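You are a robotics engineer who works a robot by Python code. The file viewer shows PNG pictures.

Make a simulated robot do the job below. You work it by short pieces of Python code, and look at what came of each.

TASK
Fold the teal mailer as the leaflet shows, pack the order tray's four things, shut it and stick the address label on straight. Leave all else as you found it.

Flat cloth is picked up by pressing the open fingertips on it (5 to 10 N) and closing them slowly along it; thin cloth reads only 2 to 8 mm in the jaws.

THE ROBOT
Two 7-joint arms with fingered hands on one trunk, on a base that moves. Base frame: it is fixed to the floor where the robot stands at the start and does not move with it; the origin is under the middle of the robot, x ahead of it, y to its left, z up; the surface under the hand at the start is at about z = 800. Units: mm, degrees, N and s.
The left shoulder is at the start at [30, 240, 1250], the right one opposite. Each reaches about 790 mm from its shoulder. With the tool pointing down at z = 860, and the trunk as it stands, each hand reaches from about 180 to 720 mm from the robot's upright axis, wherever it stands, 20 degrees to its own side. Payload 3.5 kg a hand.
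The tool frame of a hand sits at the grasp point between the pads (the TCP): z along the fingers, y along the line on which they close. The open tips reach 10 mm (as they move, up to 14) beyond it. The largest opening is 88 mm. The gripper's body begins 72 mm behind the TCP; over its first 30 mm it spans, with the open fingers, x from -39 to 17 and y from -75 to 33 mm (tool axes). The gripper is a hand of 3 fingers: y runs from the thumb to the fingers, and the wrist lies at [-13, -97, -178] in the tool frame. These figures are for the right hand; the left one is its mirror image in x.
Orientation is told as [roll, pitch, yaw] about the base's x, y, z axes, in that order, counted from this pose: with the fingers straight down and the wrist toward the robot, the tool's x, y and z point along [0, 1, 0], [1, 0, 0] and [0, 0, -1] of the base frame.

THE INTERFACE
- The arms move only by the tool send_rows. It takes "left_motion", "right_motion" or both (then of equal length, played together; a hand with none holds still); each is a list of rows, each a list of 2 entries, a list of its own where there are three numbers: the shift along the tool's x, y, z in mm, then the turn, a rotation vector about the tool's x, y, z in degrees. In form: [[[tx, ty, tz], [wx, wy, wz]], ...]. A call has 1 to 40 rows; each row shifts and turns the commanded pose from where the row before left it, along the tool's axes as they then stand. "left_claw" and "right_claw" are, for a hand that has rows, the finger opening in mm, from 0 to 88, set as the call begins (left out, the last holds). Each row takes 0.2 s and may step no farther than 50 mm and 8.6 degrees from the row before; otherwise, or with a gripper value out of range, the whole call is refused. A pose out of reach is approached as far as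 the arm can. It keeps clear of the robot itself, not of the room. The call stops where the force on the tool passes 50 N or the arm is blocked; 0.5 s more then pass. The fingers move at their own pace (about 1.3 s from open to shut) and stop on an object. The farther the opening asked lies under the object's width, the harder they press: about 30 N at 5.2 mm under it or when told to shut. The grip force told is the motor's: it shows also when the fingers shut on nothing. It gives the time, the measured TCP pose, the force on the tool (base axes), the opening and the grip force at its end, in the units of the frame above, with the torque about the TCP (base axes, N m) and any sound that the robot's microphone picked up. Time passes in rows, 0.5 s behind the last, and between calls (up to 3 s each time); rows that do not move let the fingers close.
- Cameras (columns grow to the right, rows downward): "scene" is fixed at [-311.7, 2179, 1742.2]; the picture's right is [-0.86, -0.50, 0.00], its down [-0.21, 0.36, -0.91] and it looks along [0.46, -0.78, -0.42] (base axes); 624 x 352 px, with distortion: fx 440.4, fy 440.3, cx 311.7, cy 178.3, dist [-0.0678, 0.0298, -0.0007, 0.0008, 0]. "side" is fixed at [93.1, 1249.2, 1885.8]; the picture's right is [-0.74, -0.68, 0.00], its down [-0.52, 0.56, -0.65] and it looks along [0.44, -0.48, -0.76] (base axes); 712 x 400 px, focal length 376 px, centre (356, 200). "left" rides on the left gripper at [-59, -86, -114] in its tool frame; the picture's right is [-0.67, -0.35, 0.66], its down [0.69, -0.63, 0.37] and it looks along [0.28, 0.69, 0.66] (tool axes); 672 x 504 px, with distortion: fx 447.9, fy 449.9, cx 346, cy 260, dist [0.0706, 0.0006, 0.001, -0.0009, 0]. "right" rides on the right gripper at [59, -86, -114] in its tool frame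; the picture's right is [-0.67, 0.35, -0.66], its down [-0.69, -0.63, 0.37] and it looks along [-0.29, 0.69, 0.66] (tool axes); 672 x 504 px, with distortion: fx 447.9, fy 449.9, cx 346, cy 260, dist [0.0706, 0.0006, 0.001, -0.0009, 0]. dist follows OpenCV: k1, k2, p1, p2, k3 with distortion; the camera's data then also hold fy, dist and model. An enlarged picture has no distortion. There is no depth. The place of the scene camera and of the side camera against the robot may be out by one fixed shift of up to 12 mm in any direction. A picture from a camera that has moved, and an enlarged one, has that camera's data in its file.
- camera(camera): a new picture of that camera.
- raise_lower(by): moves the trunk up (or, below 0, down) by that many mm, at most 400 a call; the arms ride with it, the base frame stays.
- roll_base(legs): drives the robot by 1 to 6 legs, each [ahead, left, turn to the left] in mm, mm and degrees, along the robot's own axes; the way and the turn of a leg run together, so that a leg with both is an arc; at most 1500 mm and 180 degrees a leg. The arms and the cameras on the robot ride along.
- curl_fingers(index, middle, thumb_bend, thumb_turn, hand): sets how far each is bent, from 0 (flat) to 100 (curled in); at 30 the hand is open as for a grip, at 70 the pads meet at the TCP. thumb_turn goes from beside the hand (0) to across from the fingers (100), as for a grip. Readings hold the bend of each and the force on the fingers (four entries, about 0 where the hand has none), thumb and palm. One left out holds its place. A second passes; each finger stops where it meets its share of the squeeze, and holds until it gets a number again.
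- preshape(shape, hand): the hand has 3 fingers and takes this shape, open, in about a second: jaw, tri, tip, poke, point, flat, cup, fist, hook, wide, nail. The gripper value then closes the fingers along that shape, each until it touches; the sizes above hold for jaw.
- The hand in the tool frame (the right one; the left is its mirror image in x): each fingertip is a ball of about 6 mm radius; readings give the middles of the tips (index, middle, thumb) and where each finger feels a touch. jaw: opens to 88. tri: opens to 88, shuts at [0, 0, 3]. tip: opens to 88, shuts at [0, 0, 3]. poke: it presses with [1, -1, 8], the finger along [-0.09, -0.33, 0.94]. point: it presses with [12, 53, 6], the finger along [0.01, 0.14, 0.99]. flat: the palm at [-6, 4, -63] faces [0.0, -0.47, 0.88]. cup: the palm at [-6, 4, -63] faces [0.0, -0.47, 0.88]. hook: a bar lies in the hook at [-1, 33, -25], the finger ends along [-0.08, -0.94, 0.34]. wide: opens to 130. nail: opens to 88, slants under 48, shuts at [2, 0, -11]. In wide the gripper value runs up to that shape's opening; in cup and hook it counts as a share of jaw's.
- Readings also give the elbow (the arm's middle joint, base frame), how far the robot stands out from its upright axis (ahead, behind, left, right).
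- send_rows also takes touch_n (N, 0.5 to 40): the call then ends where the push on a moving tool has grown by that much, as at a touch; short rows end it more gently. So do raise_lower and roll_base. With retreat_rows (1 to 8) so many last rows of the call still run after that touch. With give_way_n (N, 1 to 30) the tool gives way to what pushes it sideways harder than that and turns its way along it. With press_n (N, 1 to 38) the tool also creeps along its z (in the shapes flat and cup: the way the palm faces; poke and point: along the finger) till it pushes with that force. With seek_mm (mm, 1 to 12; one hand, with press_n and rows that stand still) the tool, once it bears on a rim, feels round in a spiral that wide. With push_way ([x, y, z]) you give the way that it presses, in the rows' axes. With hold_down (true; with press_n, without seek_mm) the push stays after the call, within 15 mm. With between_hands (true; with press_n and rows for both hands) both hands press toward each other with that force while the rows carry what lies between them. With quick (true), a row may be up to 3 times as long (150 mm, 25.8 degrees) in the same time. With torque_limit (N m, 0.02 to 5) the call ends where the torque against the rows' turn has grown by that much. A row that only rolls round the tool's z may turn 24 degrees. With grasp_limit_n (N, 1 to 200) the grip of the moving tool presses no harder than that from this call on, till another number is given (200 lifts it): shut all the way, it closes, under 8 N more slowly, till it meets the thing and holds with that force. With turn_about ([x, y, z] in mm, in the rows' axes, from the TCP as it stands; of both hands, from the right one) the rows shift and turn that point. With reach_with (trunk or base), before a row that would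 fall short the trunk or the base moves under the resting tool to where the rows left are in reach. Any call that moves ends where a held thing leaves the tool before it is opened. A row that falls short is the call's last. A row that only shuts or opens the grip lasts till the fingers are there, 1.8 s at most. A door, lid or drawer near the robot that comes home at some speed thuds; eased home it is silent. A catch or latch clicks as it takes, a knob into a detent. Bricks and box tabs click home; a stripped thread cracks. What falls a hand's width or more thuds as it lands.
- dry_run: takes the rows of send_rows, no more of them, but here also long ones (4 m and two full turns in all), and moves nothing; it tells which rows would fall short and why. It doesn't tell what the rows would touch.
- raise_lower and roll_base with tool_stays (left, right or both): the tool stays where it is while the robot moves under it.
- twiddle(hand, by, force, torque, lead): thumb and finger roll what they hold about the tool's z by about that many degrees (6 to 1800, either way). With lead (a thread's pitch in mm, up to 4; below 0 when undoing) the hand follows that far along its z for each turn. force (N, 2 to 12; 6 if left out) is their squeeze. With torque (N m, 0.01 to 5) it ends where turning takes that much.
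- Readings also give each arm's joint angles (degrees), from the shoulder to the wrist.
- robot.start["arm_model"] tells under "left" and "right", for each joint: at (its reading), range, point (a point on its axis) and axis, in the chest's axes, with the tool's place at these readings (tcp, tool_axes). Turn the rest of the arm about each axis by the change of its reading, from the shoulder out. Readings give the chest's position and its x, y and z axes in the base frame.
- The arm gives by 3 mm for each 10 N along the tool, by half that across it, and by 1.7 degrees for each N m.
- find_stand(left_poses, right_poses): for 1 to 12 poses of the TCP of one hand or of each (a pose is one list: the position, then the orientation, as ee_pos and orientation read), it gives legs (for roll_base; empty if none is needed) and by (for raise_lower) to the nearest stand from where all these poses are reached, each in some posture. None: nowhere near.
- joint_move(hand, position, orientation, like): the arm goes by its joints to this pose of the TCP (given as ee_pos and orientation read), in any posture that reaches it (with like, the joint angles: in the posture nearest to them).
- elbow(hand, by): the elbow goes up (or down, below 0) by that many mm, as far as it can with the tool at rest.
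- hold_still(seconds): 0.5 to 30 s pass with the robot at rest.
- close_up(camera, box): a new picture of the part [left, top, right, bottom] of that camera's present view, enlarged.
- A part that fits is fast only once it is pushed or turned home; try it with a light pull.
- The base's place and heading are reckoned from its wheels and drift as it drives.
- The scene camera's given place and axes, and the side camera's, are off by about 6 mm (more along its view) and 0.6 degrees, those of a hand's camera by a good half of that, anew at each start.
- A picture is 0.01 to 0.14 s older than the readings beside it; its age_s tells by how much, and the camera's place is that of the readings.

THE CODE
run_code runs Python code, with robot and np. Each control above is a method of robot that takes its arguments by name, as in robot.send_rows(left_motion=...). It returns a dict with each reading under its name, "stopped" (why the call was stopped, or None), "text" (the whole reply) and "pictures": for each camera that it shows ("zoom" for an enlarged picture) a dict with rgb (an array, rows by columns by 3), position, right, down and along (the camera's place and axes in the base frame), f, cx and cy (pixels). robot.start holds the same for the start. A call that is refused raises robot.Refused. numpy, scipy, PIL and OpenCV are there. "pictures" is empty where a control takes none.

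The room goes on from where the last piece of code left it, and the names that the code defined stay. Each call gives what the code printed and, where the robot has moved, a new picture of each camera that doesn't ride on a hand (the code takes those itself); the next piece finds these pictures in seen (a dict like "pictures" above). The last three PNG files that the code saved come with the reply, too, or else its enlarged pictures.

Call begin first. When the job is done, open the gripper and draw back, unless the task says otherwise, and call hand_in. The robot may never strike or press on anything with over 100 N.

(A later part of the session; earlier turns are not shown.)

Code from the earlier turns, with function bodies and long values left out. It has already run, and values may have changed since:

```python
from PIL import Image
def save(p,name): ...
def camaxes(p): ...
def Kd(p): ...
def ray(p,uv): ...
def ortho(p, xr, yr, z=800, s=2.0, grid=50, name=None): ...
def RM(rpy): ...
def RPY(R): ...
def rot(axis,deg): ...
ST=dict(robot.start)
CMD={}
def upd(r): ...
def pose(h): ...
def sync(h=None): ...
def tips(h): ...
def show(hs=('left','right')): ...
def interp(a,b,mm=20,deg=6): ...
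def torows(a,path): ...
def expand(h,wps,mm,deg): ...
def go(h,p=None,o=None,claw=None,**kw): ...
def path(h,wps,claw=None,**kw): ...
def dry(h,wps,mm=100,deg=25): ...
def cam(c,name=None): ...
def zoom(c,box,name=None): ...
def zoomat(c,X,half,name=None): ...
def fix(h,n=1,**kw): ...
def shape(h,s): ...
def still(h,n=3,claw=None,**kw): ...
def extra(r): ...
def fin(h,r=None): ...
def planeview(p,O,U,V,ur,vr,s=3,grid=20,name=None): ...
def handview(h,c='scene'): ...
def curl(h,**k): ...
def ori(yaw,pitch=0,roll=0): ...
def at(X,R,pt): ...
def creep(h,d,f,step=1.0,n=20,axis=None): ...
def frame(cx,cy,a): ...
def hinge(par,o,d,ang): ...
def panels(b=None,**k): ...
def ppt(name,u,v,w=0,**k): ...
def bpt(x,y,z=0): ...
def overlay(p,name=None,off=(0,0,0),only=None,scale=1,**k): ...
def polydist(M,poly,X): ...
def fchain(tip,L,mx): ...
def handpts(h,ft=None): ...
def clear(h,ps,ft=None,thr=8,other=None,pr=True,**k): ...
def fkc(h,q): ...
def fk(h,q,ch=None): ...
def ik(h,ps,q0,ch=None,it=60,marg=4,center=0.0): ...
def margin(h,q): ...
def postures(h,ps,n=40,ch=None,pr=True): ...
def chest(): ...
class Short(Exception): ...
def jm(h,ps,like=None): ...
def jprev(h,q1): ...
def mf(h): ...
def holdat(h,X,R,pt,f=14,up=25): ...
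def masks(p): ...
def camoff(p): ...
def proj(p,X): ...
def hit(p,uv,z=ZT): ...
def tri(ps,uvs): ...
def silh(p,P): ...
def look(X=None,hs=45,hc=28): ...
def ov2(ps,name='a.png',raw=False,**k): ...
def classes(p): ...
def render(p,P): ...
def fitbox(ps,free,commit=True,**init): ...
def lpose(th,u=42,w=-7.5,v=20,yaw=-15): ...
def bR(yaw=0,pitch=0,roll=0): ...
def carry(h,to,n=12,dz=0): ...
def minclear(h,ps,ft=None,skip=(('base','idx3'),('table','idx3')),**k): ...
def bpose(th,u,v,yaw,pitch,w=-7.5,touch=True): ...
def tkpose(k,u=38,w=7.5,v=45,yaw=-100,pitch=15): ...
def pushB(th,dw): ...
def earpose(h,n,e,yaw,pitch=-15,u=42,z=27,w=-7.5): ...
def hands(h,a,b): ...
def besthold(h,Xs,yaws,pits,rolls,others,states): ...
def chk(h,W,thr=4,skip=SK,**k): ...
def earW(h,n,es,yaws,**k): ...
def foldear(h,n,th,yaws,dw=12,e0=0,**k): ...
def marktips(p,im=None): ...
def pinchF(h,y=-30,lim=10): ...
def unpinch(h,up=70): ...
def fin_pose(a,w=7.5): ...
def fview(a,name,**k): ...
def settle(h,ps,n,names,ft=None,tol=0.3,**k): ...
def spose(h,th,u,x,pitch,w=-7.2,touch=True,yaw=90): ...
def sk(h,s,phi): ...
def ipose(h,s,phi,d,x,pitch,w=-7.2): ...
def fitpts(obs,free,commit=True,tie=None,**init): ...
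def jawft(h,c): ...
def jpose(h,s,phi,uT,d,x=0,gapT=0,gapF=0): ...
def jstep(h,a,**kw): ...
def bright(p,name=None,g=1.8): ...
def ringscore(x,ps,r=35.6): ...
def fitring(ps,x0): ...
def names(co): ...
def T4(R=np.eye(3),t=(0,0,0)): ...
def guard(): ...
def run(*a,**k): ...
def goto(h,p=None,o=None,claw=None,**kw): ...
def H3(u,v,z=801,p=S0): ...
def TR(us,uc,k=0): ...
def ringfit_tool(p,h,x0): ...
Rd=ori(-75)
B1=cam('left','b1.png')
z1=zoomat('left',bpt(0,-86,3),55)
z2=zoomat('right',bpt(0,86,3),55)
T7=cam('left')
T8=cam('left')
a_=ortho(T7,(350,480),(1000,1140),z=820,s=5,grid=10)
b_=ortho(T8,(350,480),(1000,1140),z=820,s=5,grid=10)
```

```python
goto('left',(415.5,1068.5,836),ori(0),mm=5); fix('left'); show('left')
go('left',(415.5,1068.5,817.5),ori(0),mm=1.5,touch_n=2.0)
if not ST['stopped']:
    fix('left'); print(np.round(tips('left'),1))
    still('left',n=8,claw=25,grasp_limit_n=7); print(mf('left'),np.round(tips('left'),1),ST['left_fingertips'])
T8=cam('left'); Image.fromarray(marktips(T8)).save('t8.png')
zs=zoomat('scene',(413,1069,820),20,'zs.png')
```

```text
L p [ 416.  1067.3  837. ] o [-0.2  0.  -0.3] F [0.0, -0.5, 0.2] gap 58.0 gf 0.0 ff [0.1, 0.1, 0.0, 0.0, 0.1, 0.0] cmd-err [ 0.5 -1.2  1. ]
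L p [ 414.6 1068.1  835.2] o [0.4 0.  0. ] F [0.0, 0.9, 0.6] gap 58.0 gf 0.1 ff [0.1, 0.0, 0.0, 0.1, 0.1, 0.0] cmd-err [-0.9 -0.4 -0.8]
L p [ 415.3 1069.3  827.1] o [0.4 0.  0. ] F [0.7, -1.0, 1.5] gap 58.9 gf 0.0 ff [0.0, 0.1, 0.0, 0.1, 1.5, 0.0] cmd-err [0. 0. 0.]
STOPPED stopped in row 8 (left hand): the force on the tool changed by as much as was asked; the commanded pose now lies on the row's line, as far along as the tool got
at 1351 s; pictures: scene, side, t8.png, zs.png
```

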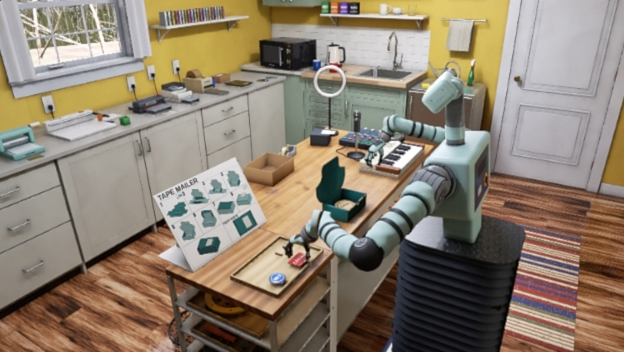

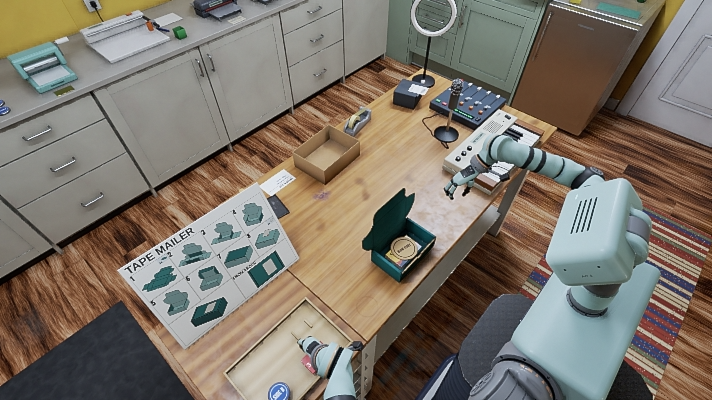

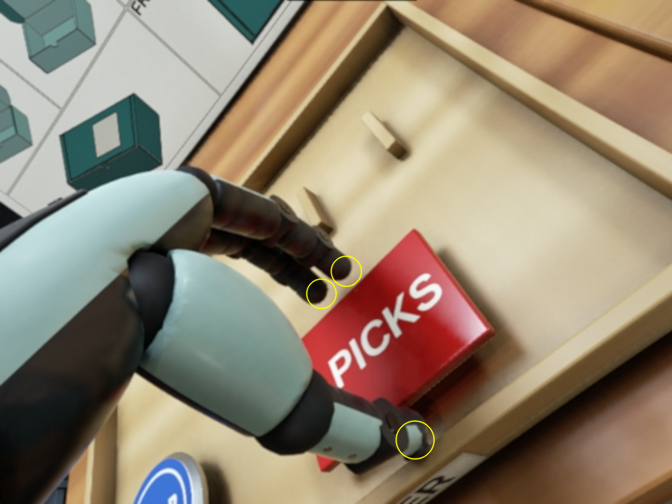

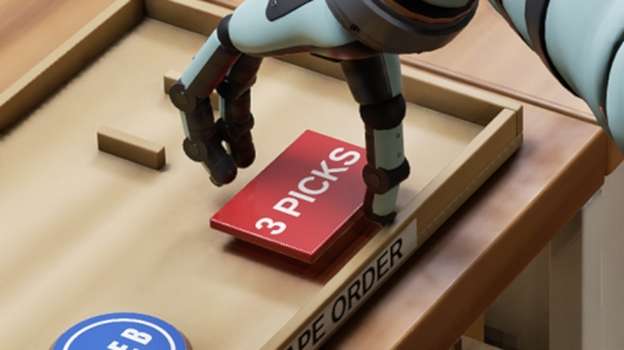

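```python
go('left',(418.2,1068.5,828),ori(0)); print(np.round(tips('left'),1))
go('left',(418.5,1068.5,817.5),ori(0),mm=1.2,touch_n=2.0)
print(np.round(tips('left'),1))
T8=cam('left'); Image.fromarray(marktips(T8)).save('t8.png')
zs=zoomat('scene',(413,1069,820),20,'zs.png')
```

```text
L p [ 416.8 1068.2  828.2] o [-0.1 -0.2  0.1] F [0.5, -0.3, -0.1] gap 58.8 gf 0.0 ff [0.0, 0.0, 0.0, 0.0, 0.0, 0.0] cmd-err [-1.4 -0.3  0.2]
[[ 451.7 1063.3  824.2]
 [ 452.  1077.4  825. ]
 [ 379.7 1068.3  825.8]]
L p [ 417.5 1067.6  816.7] o [-0.1 -0.2  0.1] F [1.6, -0.1, 1.2] gap 56.0 gf 0.1 ff [0.0, 0.1, 0.0, 0.1, 1.4, 0.1] cmd-err [-1.  -0.9 -0.8]
[[ 452.4 1062.7  812.7]
 [ 452.7 1076.8  813.5]
 [ 382.4 1067.   814.5]]
at 1354 s; pictures: scene, side, t8.png, zs.png
```

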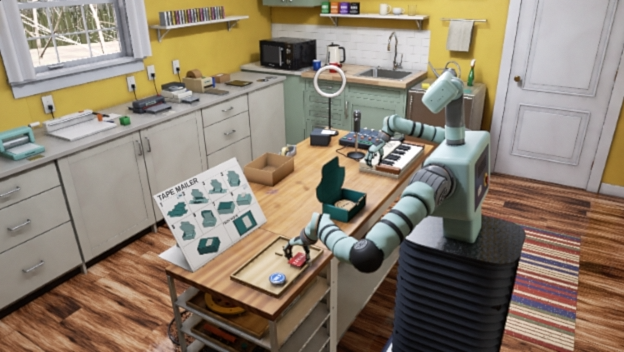

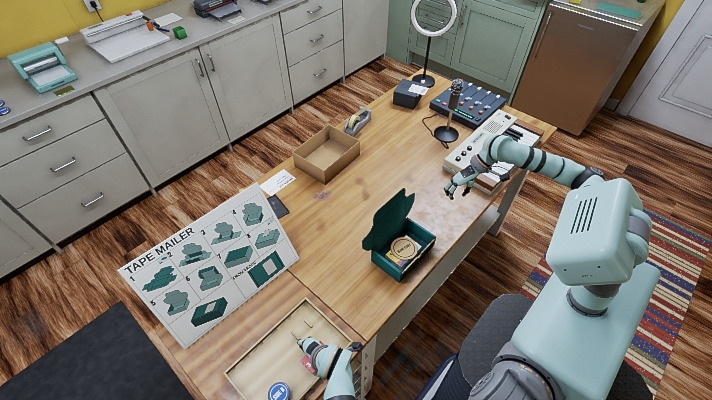

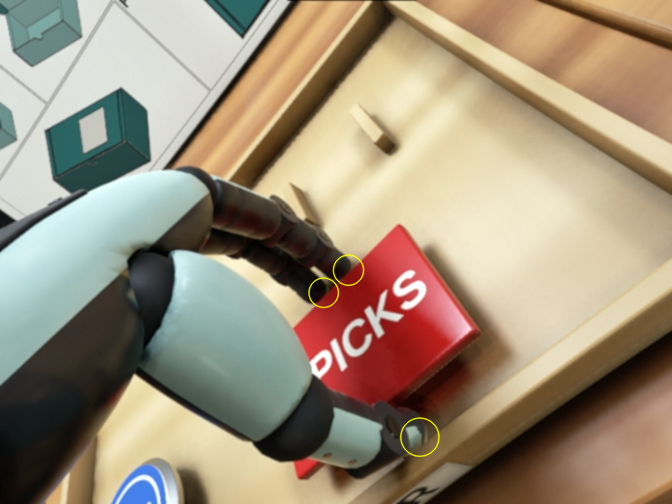

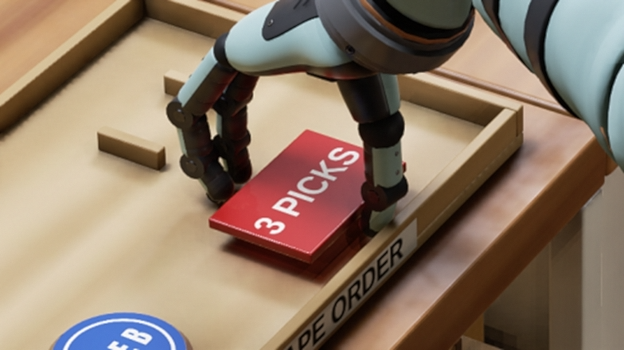

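```python
go('left',(417.8,1068.5,819.2),ori(0,-1.5))
still('left',n=8,claw=25,grasp_limit_n=7); print(mf('left'),np.round(tips('left'),1),ST['left_fingertips'])
go('left',CMD['left'][0]+[3,0,16],mm=2); print(ST['left_fingertips'])
r=upd(robot.hold_still(seconds=2)); show('left'); print(ST['left_fingertips'],mf('left'))
T8=cam('left'); Image.fromarray(marktips(T8)).save('t8.png')
zs=zoomat('scene',(413,1069,830),20,'zs.png')
```

```text
L p [ 416.  1068.1  819.6] o [-0.2 -1.6  0.1] F [1.0, -0.1, 0.3] gap 59.3 gf 0.0 ff [0.0, 0.0, 0.0, 0.0, 1.0, 0.0] cmd-err [-1.8 -0.4  0.4]
L p [ 416.1 1068.   819.7] o [-0.2 -1.6  0.1] F [-0.1, -0.6, -0.7] gap 44.5 gf 7.0 ff [4.2, 2.7, 0.0, 0.1, 6.5, 0.0] cmd-err [-1.7 -0.5  0.5]
[ 0.22 -0.05  0.16] [[ 444.5 1063.2  817.6]
 [ 443.8 1076.8  817.9]
 [ 386.3 1068.5  815.7]] [[-4.8, 28.3, 2.9], [8.8, 27.7, 2.5], [0.6, -29.9, 3.2]]
L p [ 420.1 1068.6  833.7] o [-0.2 -1.6  0.1] F [-0.4, 0.0, -0.8] gap 44.5 gf 6.6 ff [4.3, 2.7, 0.1, 0.0, 6.5, 0.0] cmd-err [-0.7  0.1 -1.5]
[[-4.8, 28.3, 2.9], [8.8, 27.7, 2.5], [0.6, -29.8, 2.3]]
L p [ 420.  1068.7  833.6] o [-0.2 -1.6  0.1] F [0.4, -0.1, -0.1] gap 44.9 gf 7.1 ff [4.0, 3.2, 0.0, 0.0, 6.7, 0.0] cmd-err [-0.8  0.2 -1.6]
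[[-4.8, 28.3, 2.9], [8.8, 27.7, 2.5], [1.3, -30.2, 2.1]] [0.03 0.1  0.  ]
at 1361 s; pictures: scene, side, t8.png, zs.png
```

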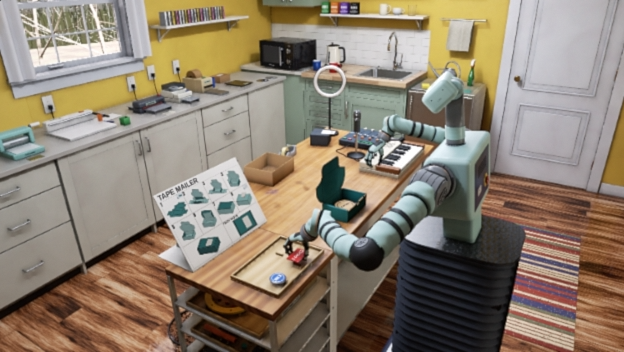

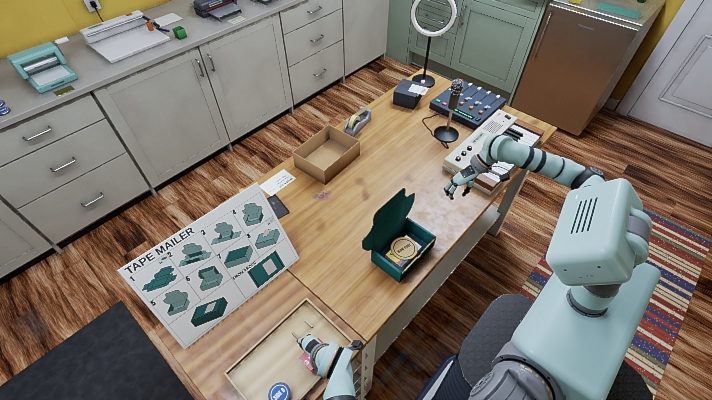

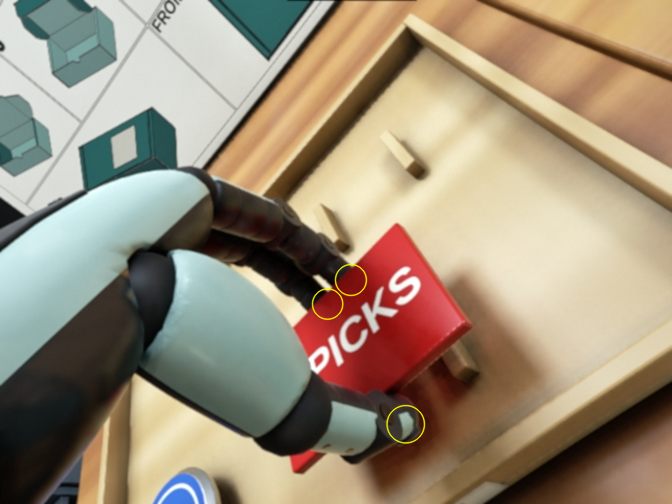

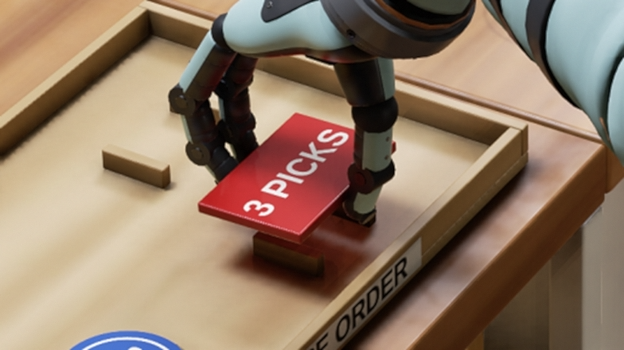

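```python
Rp=ori(0,-1.5)
for w in[(430,780,890),(440,700,890),(447,632,890),(448,632,835)]: clear('left',(np.array(w,float),Rp),thr=15)
go('left',(425,1060,885),Rp,mm=10,quiet=True)
path('left',[((430,780,890),Rp),((446,634,888),Rp)],mm=16); print(ST['left_fingertips'])
if ST['left_gripper_force']>4 and not ST['stopped']:
    goto('left',(448,632,848),Rp,mm=6)
    go('left',(448,632,828),Rp,mm=1.5,touch_n=1.8); print(np.round(tips('left'),1))
B1=cam('left'); B2=cam('right'); ov2([B1,B2],'b12.png',raw=True)
```

```text
[]
[]
[('LID', 'mid1', 13.2)]
[('F', 'th2', 14.2), ('B', 'mid1', 11.7), ('LID', 'mid1', 10.8)]
L p [446.2 632.3 888.7] o [-0.1 -1.6  0.1] F [0.6, 0.5, 0.0] gap 24.8 gf 6.8 ff [0.0, 0.0, 0.0, 0.1, 0.1, 0.0] cmd-err [0. 0. 0.]
STOPPED stopped in row 28 (left hand): the held thing left the tool; the commanded pose is now the measured one
[[-4.3, 15.4, 1.8], [9.0, 16.6, 1.9], [-0.2, -14.5, 1.4]]
at 1369 s; pictures: scene, side, b12.png
```

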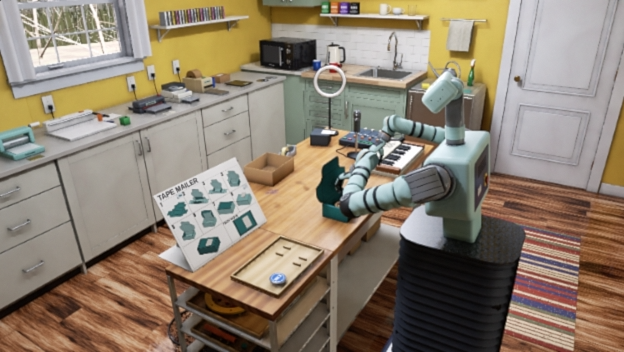

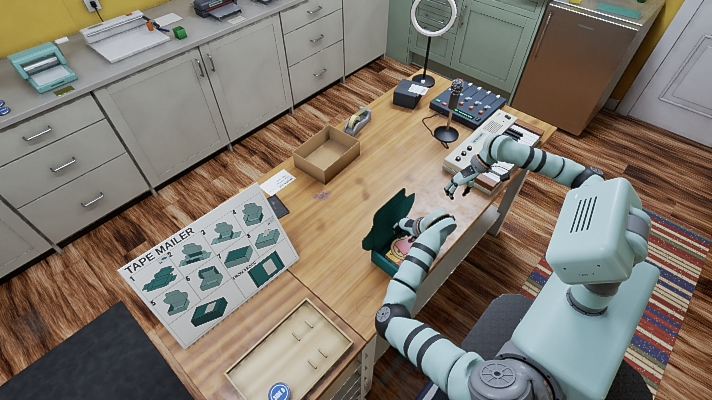

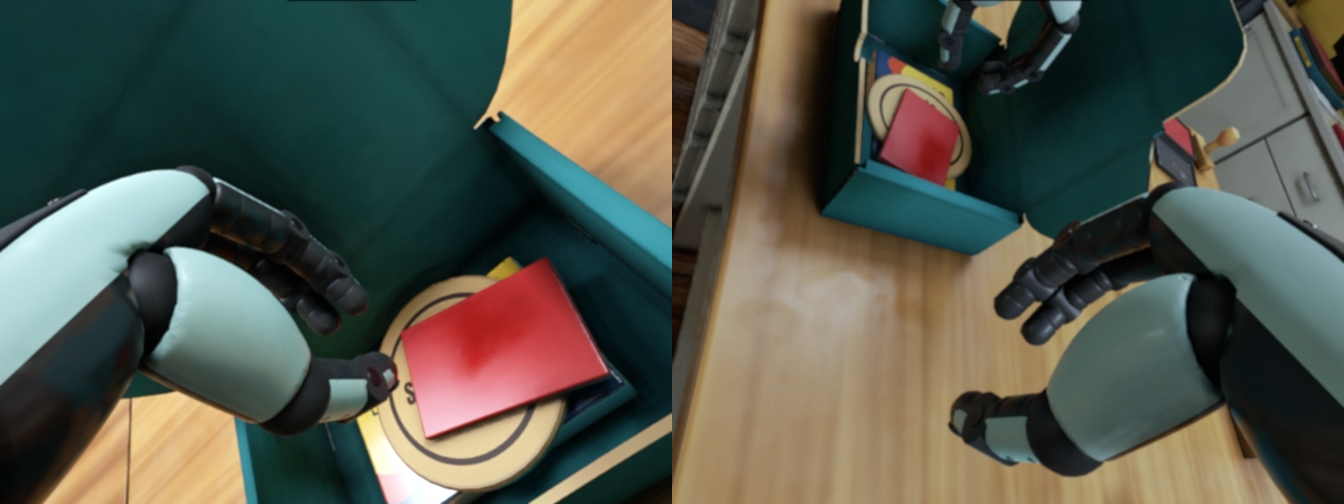

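```python
go('left',(430,700,920),ori(-40),claw=70,mm=12,quiet=True)
goto('left',(425,745,915),ori(-75)); B1=cam('left','b1.png')
a_=ortho(B1,(370,530),(530,740),z=829,s=4,grid=10,name='o5.png')
```

```text
L p [425.6 744.7 915.8] o [  0.2   0.1 -74.9] F [0.2, 0.0, -0.4] gap 70.5 gf 0.0 ff [0.0, 0.0, 0.0, 0.0, 0.0, 0.1] cmd-err [ 0.6 -0.3  0.8]
at 1374 s; pictures: scene, side, b1.png, o5.png
```

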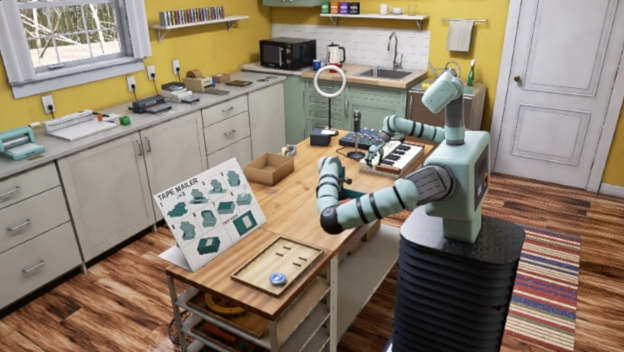

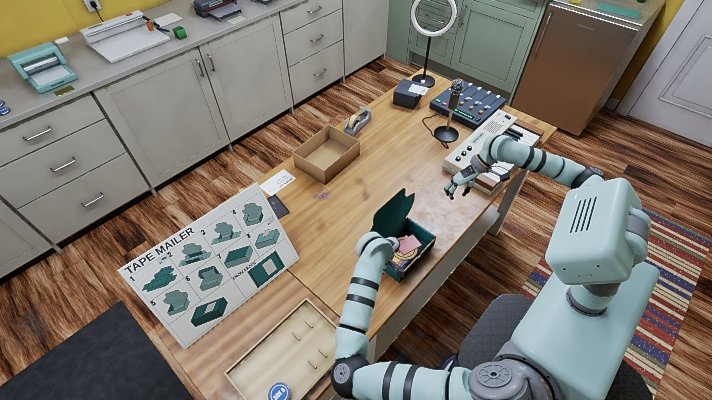

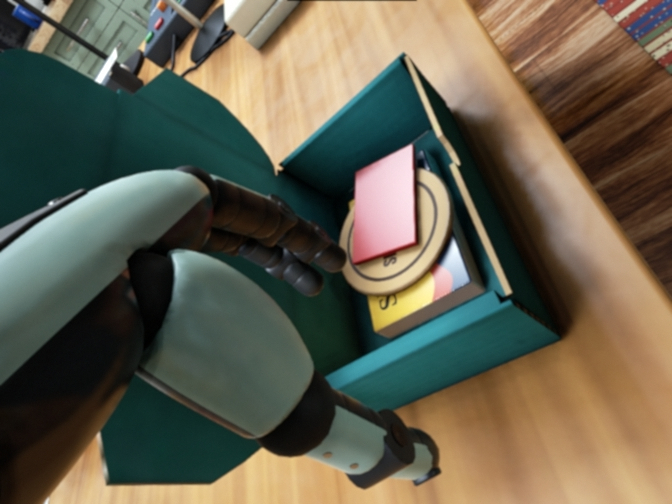

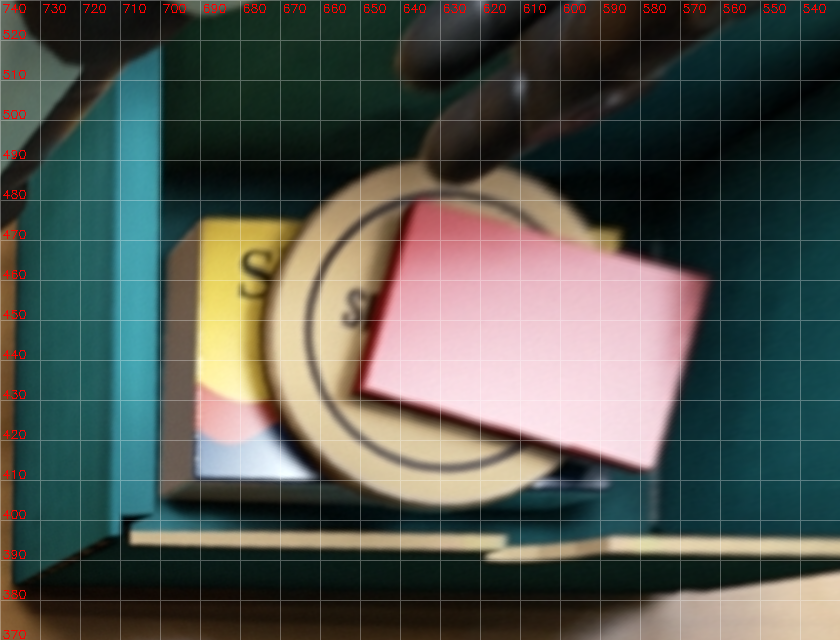

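```python
go('left',(432,690,905),Rd,claw=14,mm=15,quiet=True)
goto('left',(446,616,880),Rd,mm=12); goto('left',(446,616,847),Rd,mm=8)
go('left',(446,616,830),Rd,mm=1.2,touch_n=2.0); go('left',CMD['left'][0]+[0,0,-1],quiet=True); still('left'); print(mf('left'),np.round(tips('left'),1))
go('left',CMD['left'][0]+[4,20,0],Rd,mm=2); still('left'); print(mf('left'))
go('left',CMD['left'][0]+[0,0,50],Rd,mm=8,quiet=True)
go('left',(430,700,920),Rd,mm=12,quiet=True)
goto('left',(425,745,915),ori(-75),claw=70); B1=cam('left','b1.png')
a_=ortho(B1,(370,530),(530,740),z=829,s=4,grid=10,name='o5.png')
```

```text
L p [445.  616.1 880. ] o [  0.2   0.  -75. ] F [-0.9, 0.6, -0.1] gap 12.8 gf 0.0 ff [0.1, 0.0, 0.0, 0.0, 0.1, 0.0] cmd-err [-1.   0.1  0. ]
L p [446.7 617.3 848.2] o [ -0.4  -0.2 -75. ] F [-0.3, -1.2, 0.0] gap 12.8 gf 0.1 ff [0.0, 0.0, 0.1, 0.1, 0.0, 0.0] cmd-err [0.7 1.3 1.2]
L p [446.  616.9 839.7] o [ -0.4  -0.2 -75. ] F [-0.1, -0.4, 2.3] gap 12.9 gf 0.2 ff [0.1, 0.1, 0.0, 0.0, 1.7, 0.0] cmd-err [0. 0. 0.]
STOPPED stopped in row 9 (left hand): the force on the tool changed by as much as was asked; the commanded pose now lies on the row's line, as far along as the tool got
L p [444.6 616.3 840.1] o [ -0.4  -0.2 -75. ] F [-0.1, -0.4, 2.0] gap 13.9 gf 0.1 ff [0.7, 0.2, 0.1, 0.1, 1.0, 0.0] cmd-err [-1.4 -0.6  1.4]
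[-0.37 -0.46  1.62] [[443.5 602.3 837.9]
 [456.7 605.6 837.7]
 [441.1 629.1 837.3]]
L p [448.6 636.7 839.9] o [  0.1   0.  -75.1] F [1.2, -1.1, 1.4] gap 14.0 gf 0.0 ff [1.0, 0.0, 0.0, 0.0, 0.9, 0.1] cmd-err [-1.4 -0.2  1.2]
L p [448.6 636.9 840. ] o [  0.1   0.1 -75.1] F [0.0, 1.0, 2.3] gap 12.9 gf 0.2 ff [0.2, 0.1, 0.0, 0.1, 2.1, 0.0] cmd-err [-1.4  0.   1.3]
[-0.05  0.1   2.02]
L p [424.9 745.2 915.1] o [  0.1   0.1 -74.5] F [0.4, 0.0, -0.2] gap 72.4 gf 0.1 ff [0.0, 0.1, 0.0, 0.0, 0.0, 0.1] cmd-err [-0.1  0.2  0.1]
at 1392 s; pictures: scene, side, b1.png, o5.png
```

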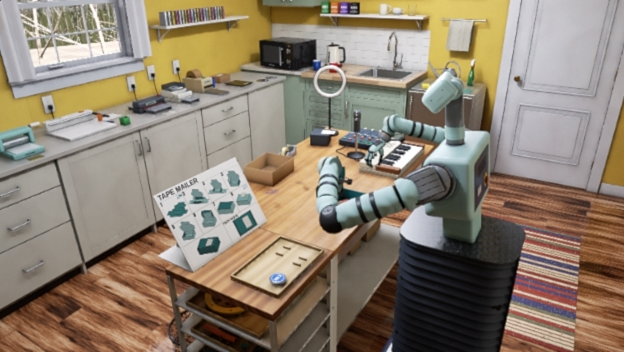

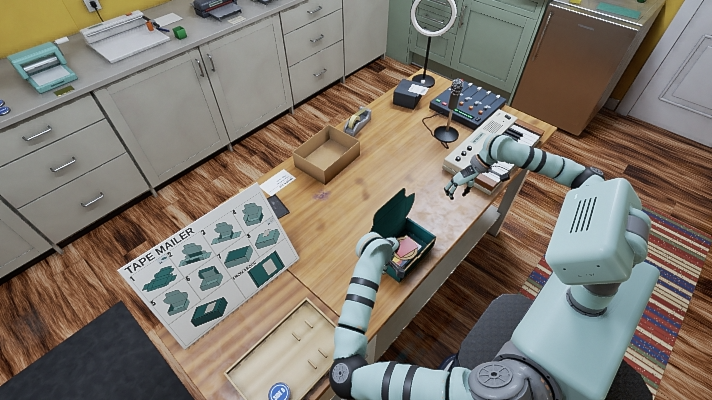

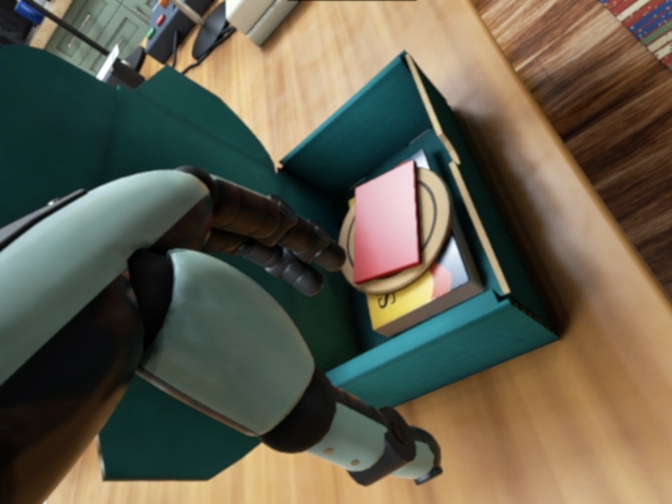

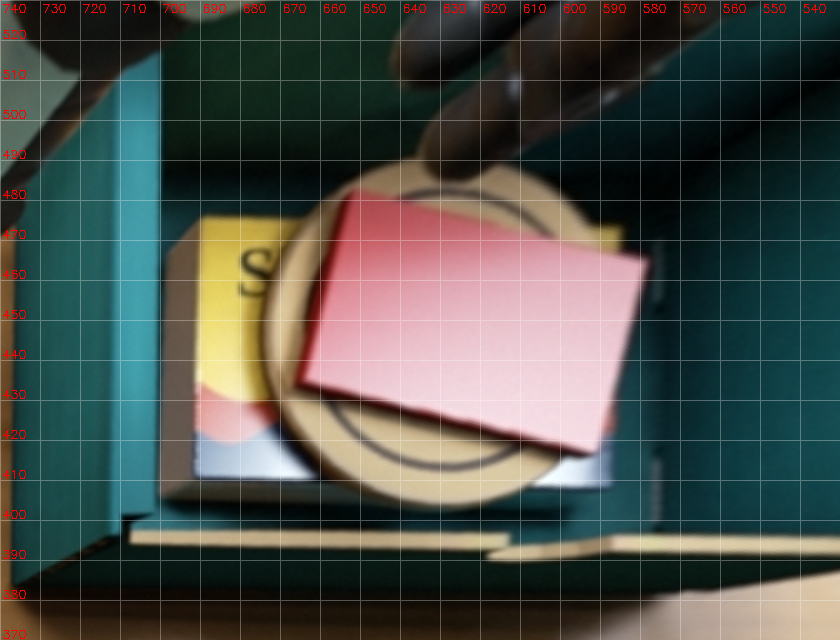

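```python
go('left',(420,900,930),ori(-50),mm=20,quiet=True)
goto('left',(400,1215,900),ori(-35),claw=66); T7=cam('left')
goto('left',(422,1200,852),ori(-35)); print(ST['left_joint angles'],ST['left_fingertips'])
T8=cam('left'); Image.fromarray(marktips(T8)).save('t8.png')
a_=ortho(T7,(350,480),(1130,1270),z=822,s=5,grid=10); b_=ortho(T8,(350,480),(1130,1270),z=822,s=5,grid=10)
Image.fromarray(np.hstack([a_,b_])).save('o5.png')
zs=zoomat('scene',(422,1200,820),15,'zs.png')
```

```text
L p [ 398.8 1212.2  901.9] o [  0.5   0.1 -34.8] F [0.1, 0.5, 0.6] gap 65.6 gf 0.1 ff [0.0, 0.0, 0.0, 0.1, 0.0, 0.0] cmd-err [-1.2 -2.8  1.9]
L p [ 421.6 1201.3  850.3] o [  0.1  -0.1 -35.2] F [0.3, 0.2, 0.5] gap 65.6 gf 0.1 ff [0.1, 0.0, 0.1, 0.1, 0.0, 0.1] cmd-err [-0.4  1.3 -1.7]
[12.8, 75.8, -10.0, 85.8, 116.5, -62.6, -24.6] [[-5.6, 38.7, 3.8], [9.2, 38.9, 4.3], [0.7, -40.1, 1.8]]
at 1401 s; pictures: scene, side, t8.png, o5.png, zs.png
```

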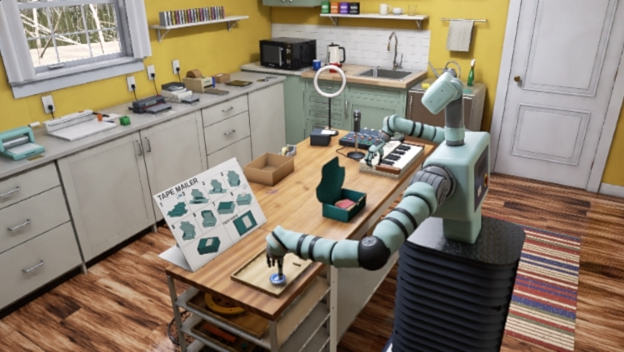

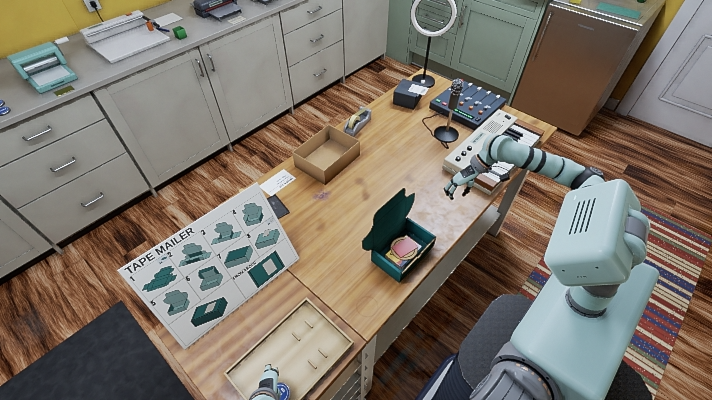

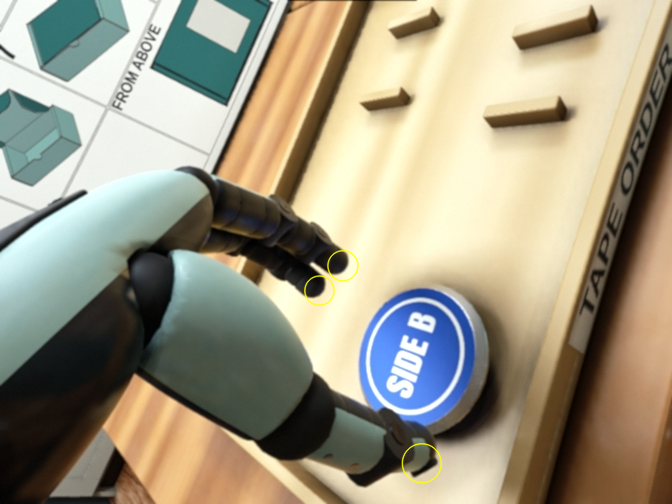

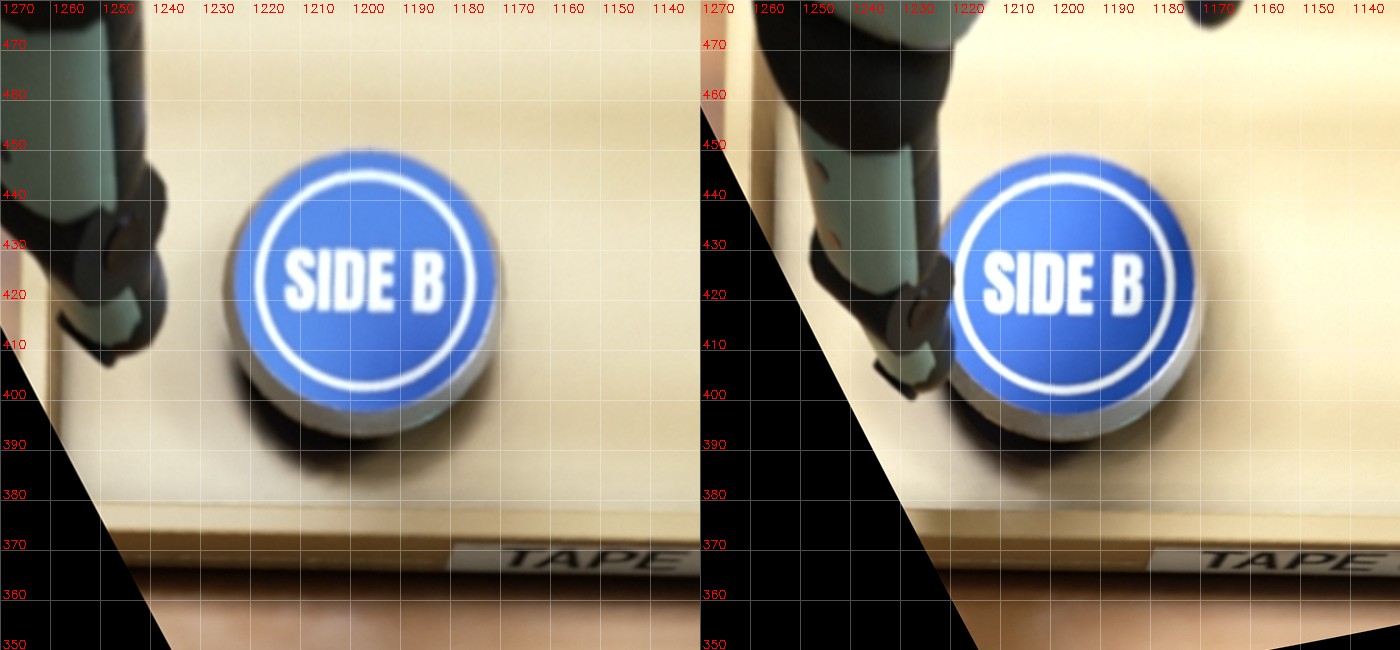

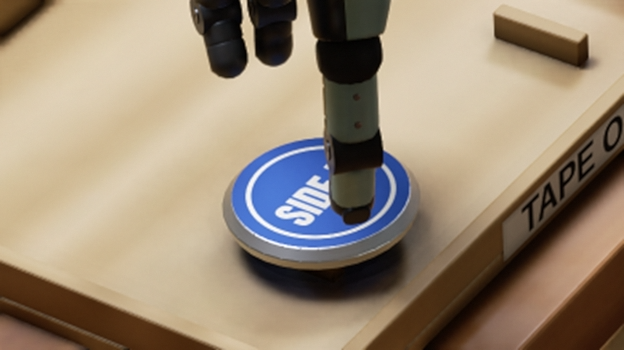

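```python
Rb=ori(-35); Pb=np.array([420,1199.8,815.7])-Rb@[1.3,0,0]
goto('left',Pb+[0,0,19],Rb,claw=68,mm=5)
go('left',Pb,Rb,mm=1.5,touch_n=2.0)
if not ST['stopped']:
    fix('left'); print(np.round(tips('left'),1))
    still('left',n=8,claw=25,grasp_limit_n=6); print(mf('left'),np.round(tips('left'),1),ST['left_fingertips'])
    z1=zoomat('scene',(422,1200,825),15)
    go('left',CMD['left'][0]+[0,0,10],mm=2); print(ST['left_fingertips'])
    for i_ in range(3):
        r=upd(robot.hold_still(seconds=3)); print(ST['left_fingertips'],ST['left_finger forces'],ST['left_finger_gap'])
    z2=zoomat('scene',(422,1200,835),15); ov2([z1,z2],'zs.png',raw=True)
T8=cam('left'); Image.fromarray(marktips(T8)).save('t8.png')
```

```text
L p [ 419.  1199.4  834.6] o [  0.1   0.  -34.6] F [-0.8, -0.1, -0.2] gap 67.3 gf 0.1 ff [0.1, 0.1, 0.0, 0.1, 0.0, 0.1] cmd-err [-0.3  0.7 -0.1]
L p [ 419.  1199.1  816.4] o [  0.1   0.  -34.6] F [0.0, -0.6, 1.8] gap 67.2 gf 0.0 ff [0.0, 1.4, 0.0, 0.1, 0.0, 0.0] cmd-err [-0.3  0.4  0.7]
[[ 447.5 1172.1  812.3]
 [ 456.6 1184.2  812.9]
 [ 386.7 1222.7  814.1]]
L p [ 419.2 1198.7  816.1] o [  0.1  -0.1 -35.2] F [1.4, 0.8, 1.0] gap 40.0 gf 6.4 ff [7.6, 0.1, 0.1, 0.0, 5.2, 0.0] cmd-err [-0.1 -0.   0.4]
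[0.08 0.18 1.97] [[ 439.4 1178.6  813.7]
 [ 443.8 1192.6  813.4]
 [ 398.  1213.8  813.5]] [[-4.8, 28.1, 2.4], [9.2, 23.6, 2.8], [0.1, -26.0, 2.6]]
L p [ 420.  1200.1  824.8] o [  0.1   0.  -35.2] F [-0.1, 0.3, -0.2] gap 40.2 gf 6.4 ff [5.3, 0.0, 0.1, 0.0, 5.3, 0.0] cmd-err [ 0.7  1.4 -0.9]
[[-6.6, 28.5, 4.5], [9.2, 23.6, 2.8], [0.1, -26.0, 2.6]]
[[-6.6, 28.5, 4.5], [9.2, 23.6, 2.8], [0.1, -26.0, 2.6]] [5.4, 0.1, 0.0, 0.0, 5.2, 0.0] 40.2
[[-6.6, 28.5, 4.5], [9.2, 23.6, 2.8], [0.1, -26.0, 2.6]] [5.3, 0.0, 0.1, 0.1, 5.1, 0.0] 40.2
[[-6.6, 28.5, 4.5], [9.2, 23.6, 2.8], [0.1, -26.0, 2.6]] [5.3, 0.0, 0.0, 0.1, 5.2, 0.0] 40.2
at 1418 s; pictures: scene, side, zs.png, t8.png
```

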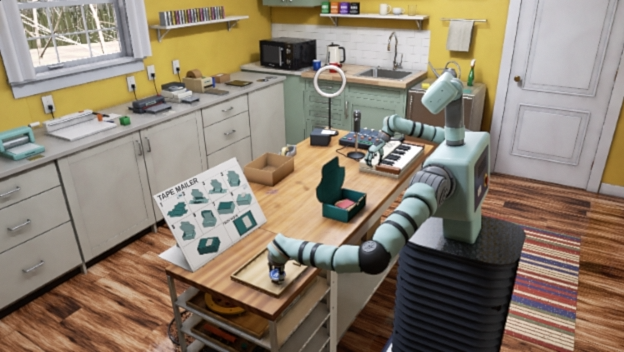

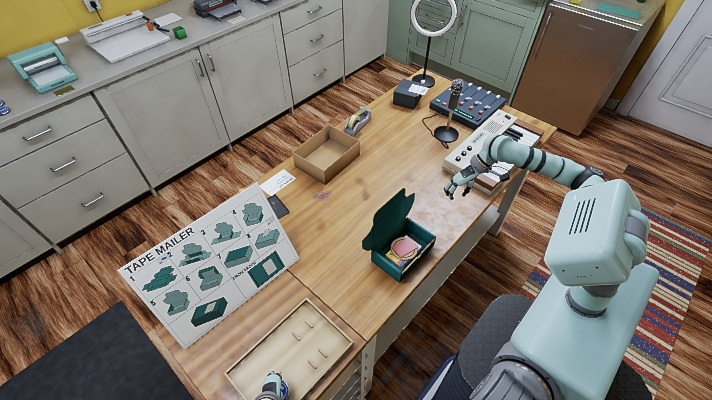

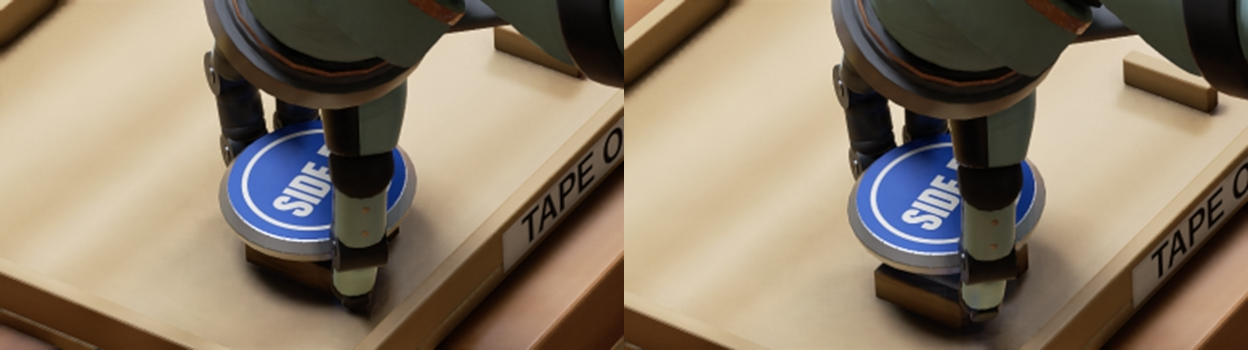

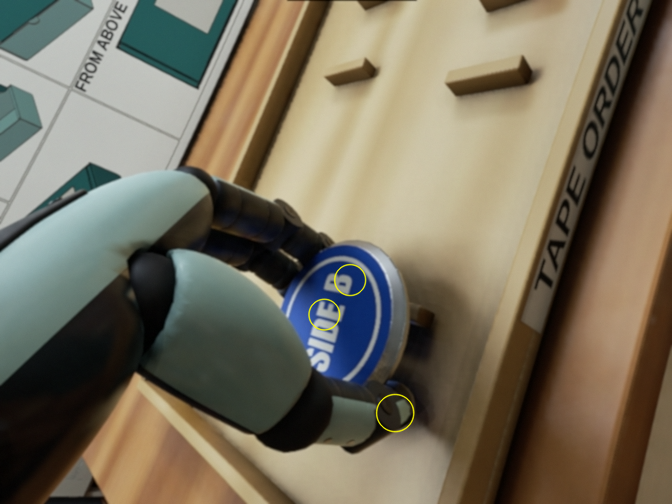

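```python
Rb2=ori(-45)
for w in[(435,800,850),(440,760,880),(447,700,880),(449,627,880),(449,627,842)]: clear('left',(np.array(w,float),Rb2),thr=15)
go('left',(424,1195,846),Rb,mm=5,quiet=True)
path('left',[((435,820,850),Rb2),((438,785,880),Rb2),((449,627,880),Rb2),((449,627,858),Rb2)],mm=13); print(ST['left_fingertips'])
if ST['left_gripper_force']>4 and not ST['stopped']:
    go('left',(449,627,835),Rb2,mm=1.5,touch_n=1.8); print(np.round(tips('left'),1))
B1=cam('left'); B2=cam('right'); ov2([B1,B2],'b12.png',raw=True)
```

```text
[]
[('SL', 'idx3', 9.6), ('TL', 'idx3', 9.6), ('IL', 'idx3', 13.4)]
[('SL', 'th3', 12.7), ('TL', 'th3', 10.3), ('IL', 'th3', 10.3)]
[]
[]
L p [448.5 628.  854.5] o [  0.    0.3 -44.9] F [0.9, 0.2, 0.2] gap 38.7 gf 5.6 ff [5.9, 0.1, 0.0, 0.1, 5.9, 0.0] cmd-err [-0.5  1.  -3.5]
[[-4.9, 26.8, 3.1], [9.2, 23.6, 2.8], [-0.4, -25.8, 3.3]]
L p [448.  625.9 839.6] o [  0.    0.2 -44.9] F [-0.2, -0.3, 0.5] gap 39.3 gf 6.3 ff [5.5, 0.0, 0.0, 0.0, 5.5, 0.1] cmd-err [0. 0. 0.]
STOPPED stopped in row 13 (left hand): the force on the tool changed by as much as was asked; the commanded pose now lies on the row's line, as far along as the tool got
[[463.5 603.5 836.4]
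 [471.5 616.1 836. ]
 [430.  643.8 838.1]]
at 1434 s; pictures: scene, side, b12.png
```

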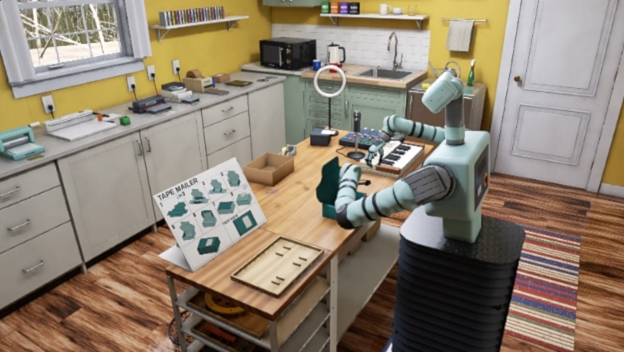

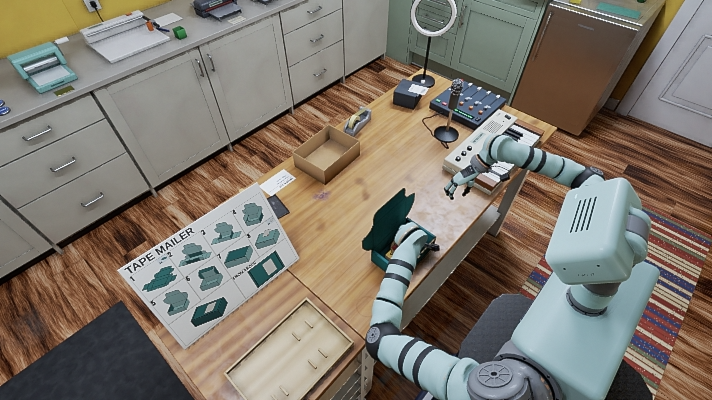

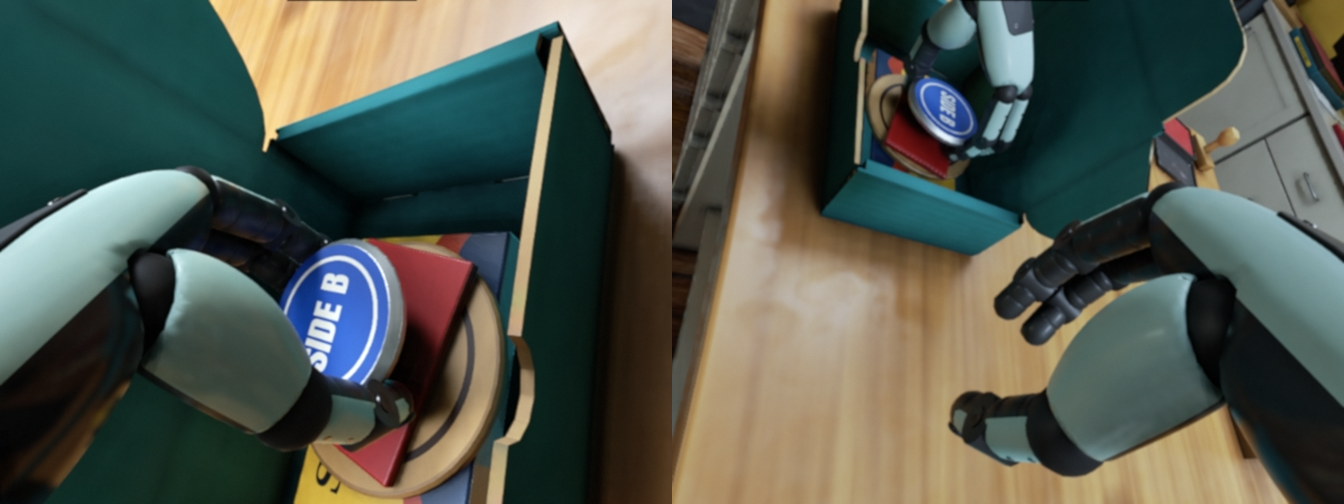

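```python
go('left',CMD['left'][0]+[0,0,1.5],quiet=True)
still('left',n=3,claw=50); still('left',n=5,claw=68)
clear('left',pose('left'),thr=10)
go('left',CMD['left'][0]+[-2,0,48],mm=5,touch_n=4)
go('left',(430,700,920),ori(-60),mm=12,quiet=True)
goto('left',(425,745,915),ori(-75),claw=70); B1=cam('left','b1.png')
a_=ortho(B1,(370,530),(530,740),z=835,s=4,grid=10,name='o5.png')
```

```text
L p [447.3 625.9 842.2] o [  0.    0.2 -44.9] F [-0.3, 0.4, -0.1] gap 48.3 gf 0.1 ff [0.1, 0.1, 0.0, 0.2, 0.1, 0.0] cmd-err [-0.7  0.   1.1]
L p [447.3 625.8 842.2] o [  0.    0.2 -44.9] F [-0.3, -0.2, -0.2] gap 66.9 gf 0.1 ff [0.1, 0.0, 0.0, 0.0, 0.0, 0.1] cmd-err [-0.7 -0.1  1.1]
[]
L p [445.7 628.5 888.5] o [  0.    0.2 -44.9] F [-0.7, -0.8, 0.8] gap 66.9 gf 0.2 ff [0.0, 0.0, 0.0, 0.0, 0.0, 0.1] cmd-err [-0.3  2.6 -0.6]
L p [425.7 744.6 915.8] o [ -0.2   0.  -75.4] F [-0.4, -0.1, -0.4] gap 68.6 gf 0.1 ff [0.0, 0.0, 0.1, 0.0, 0.0, 0.0] cmd-err [ 0.7 -0.4  0.8]
at 1443 s; pictures: scene, side, b1.png, o5.png
```

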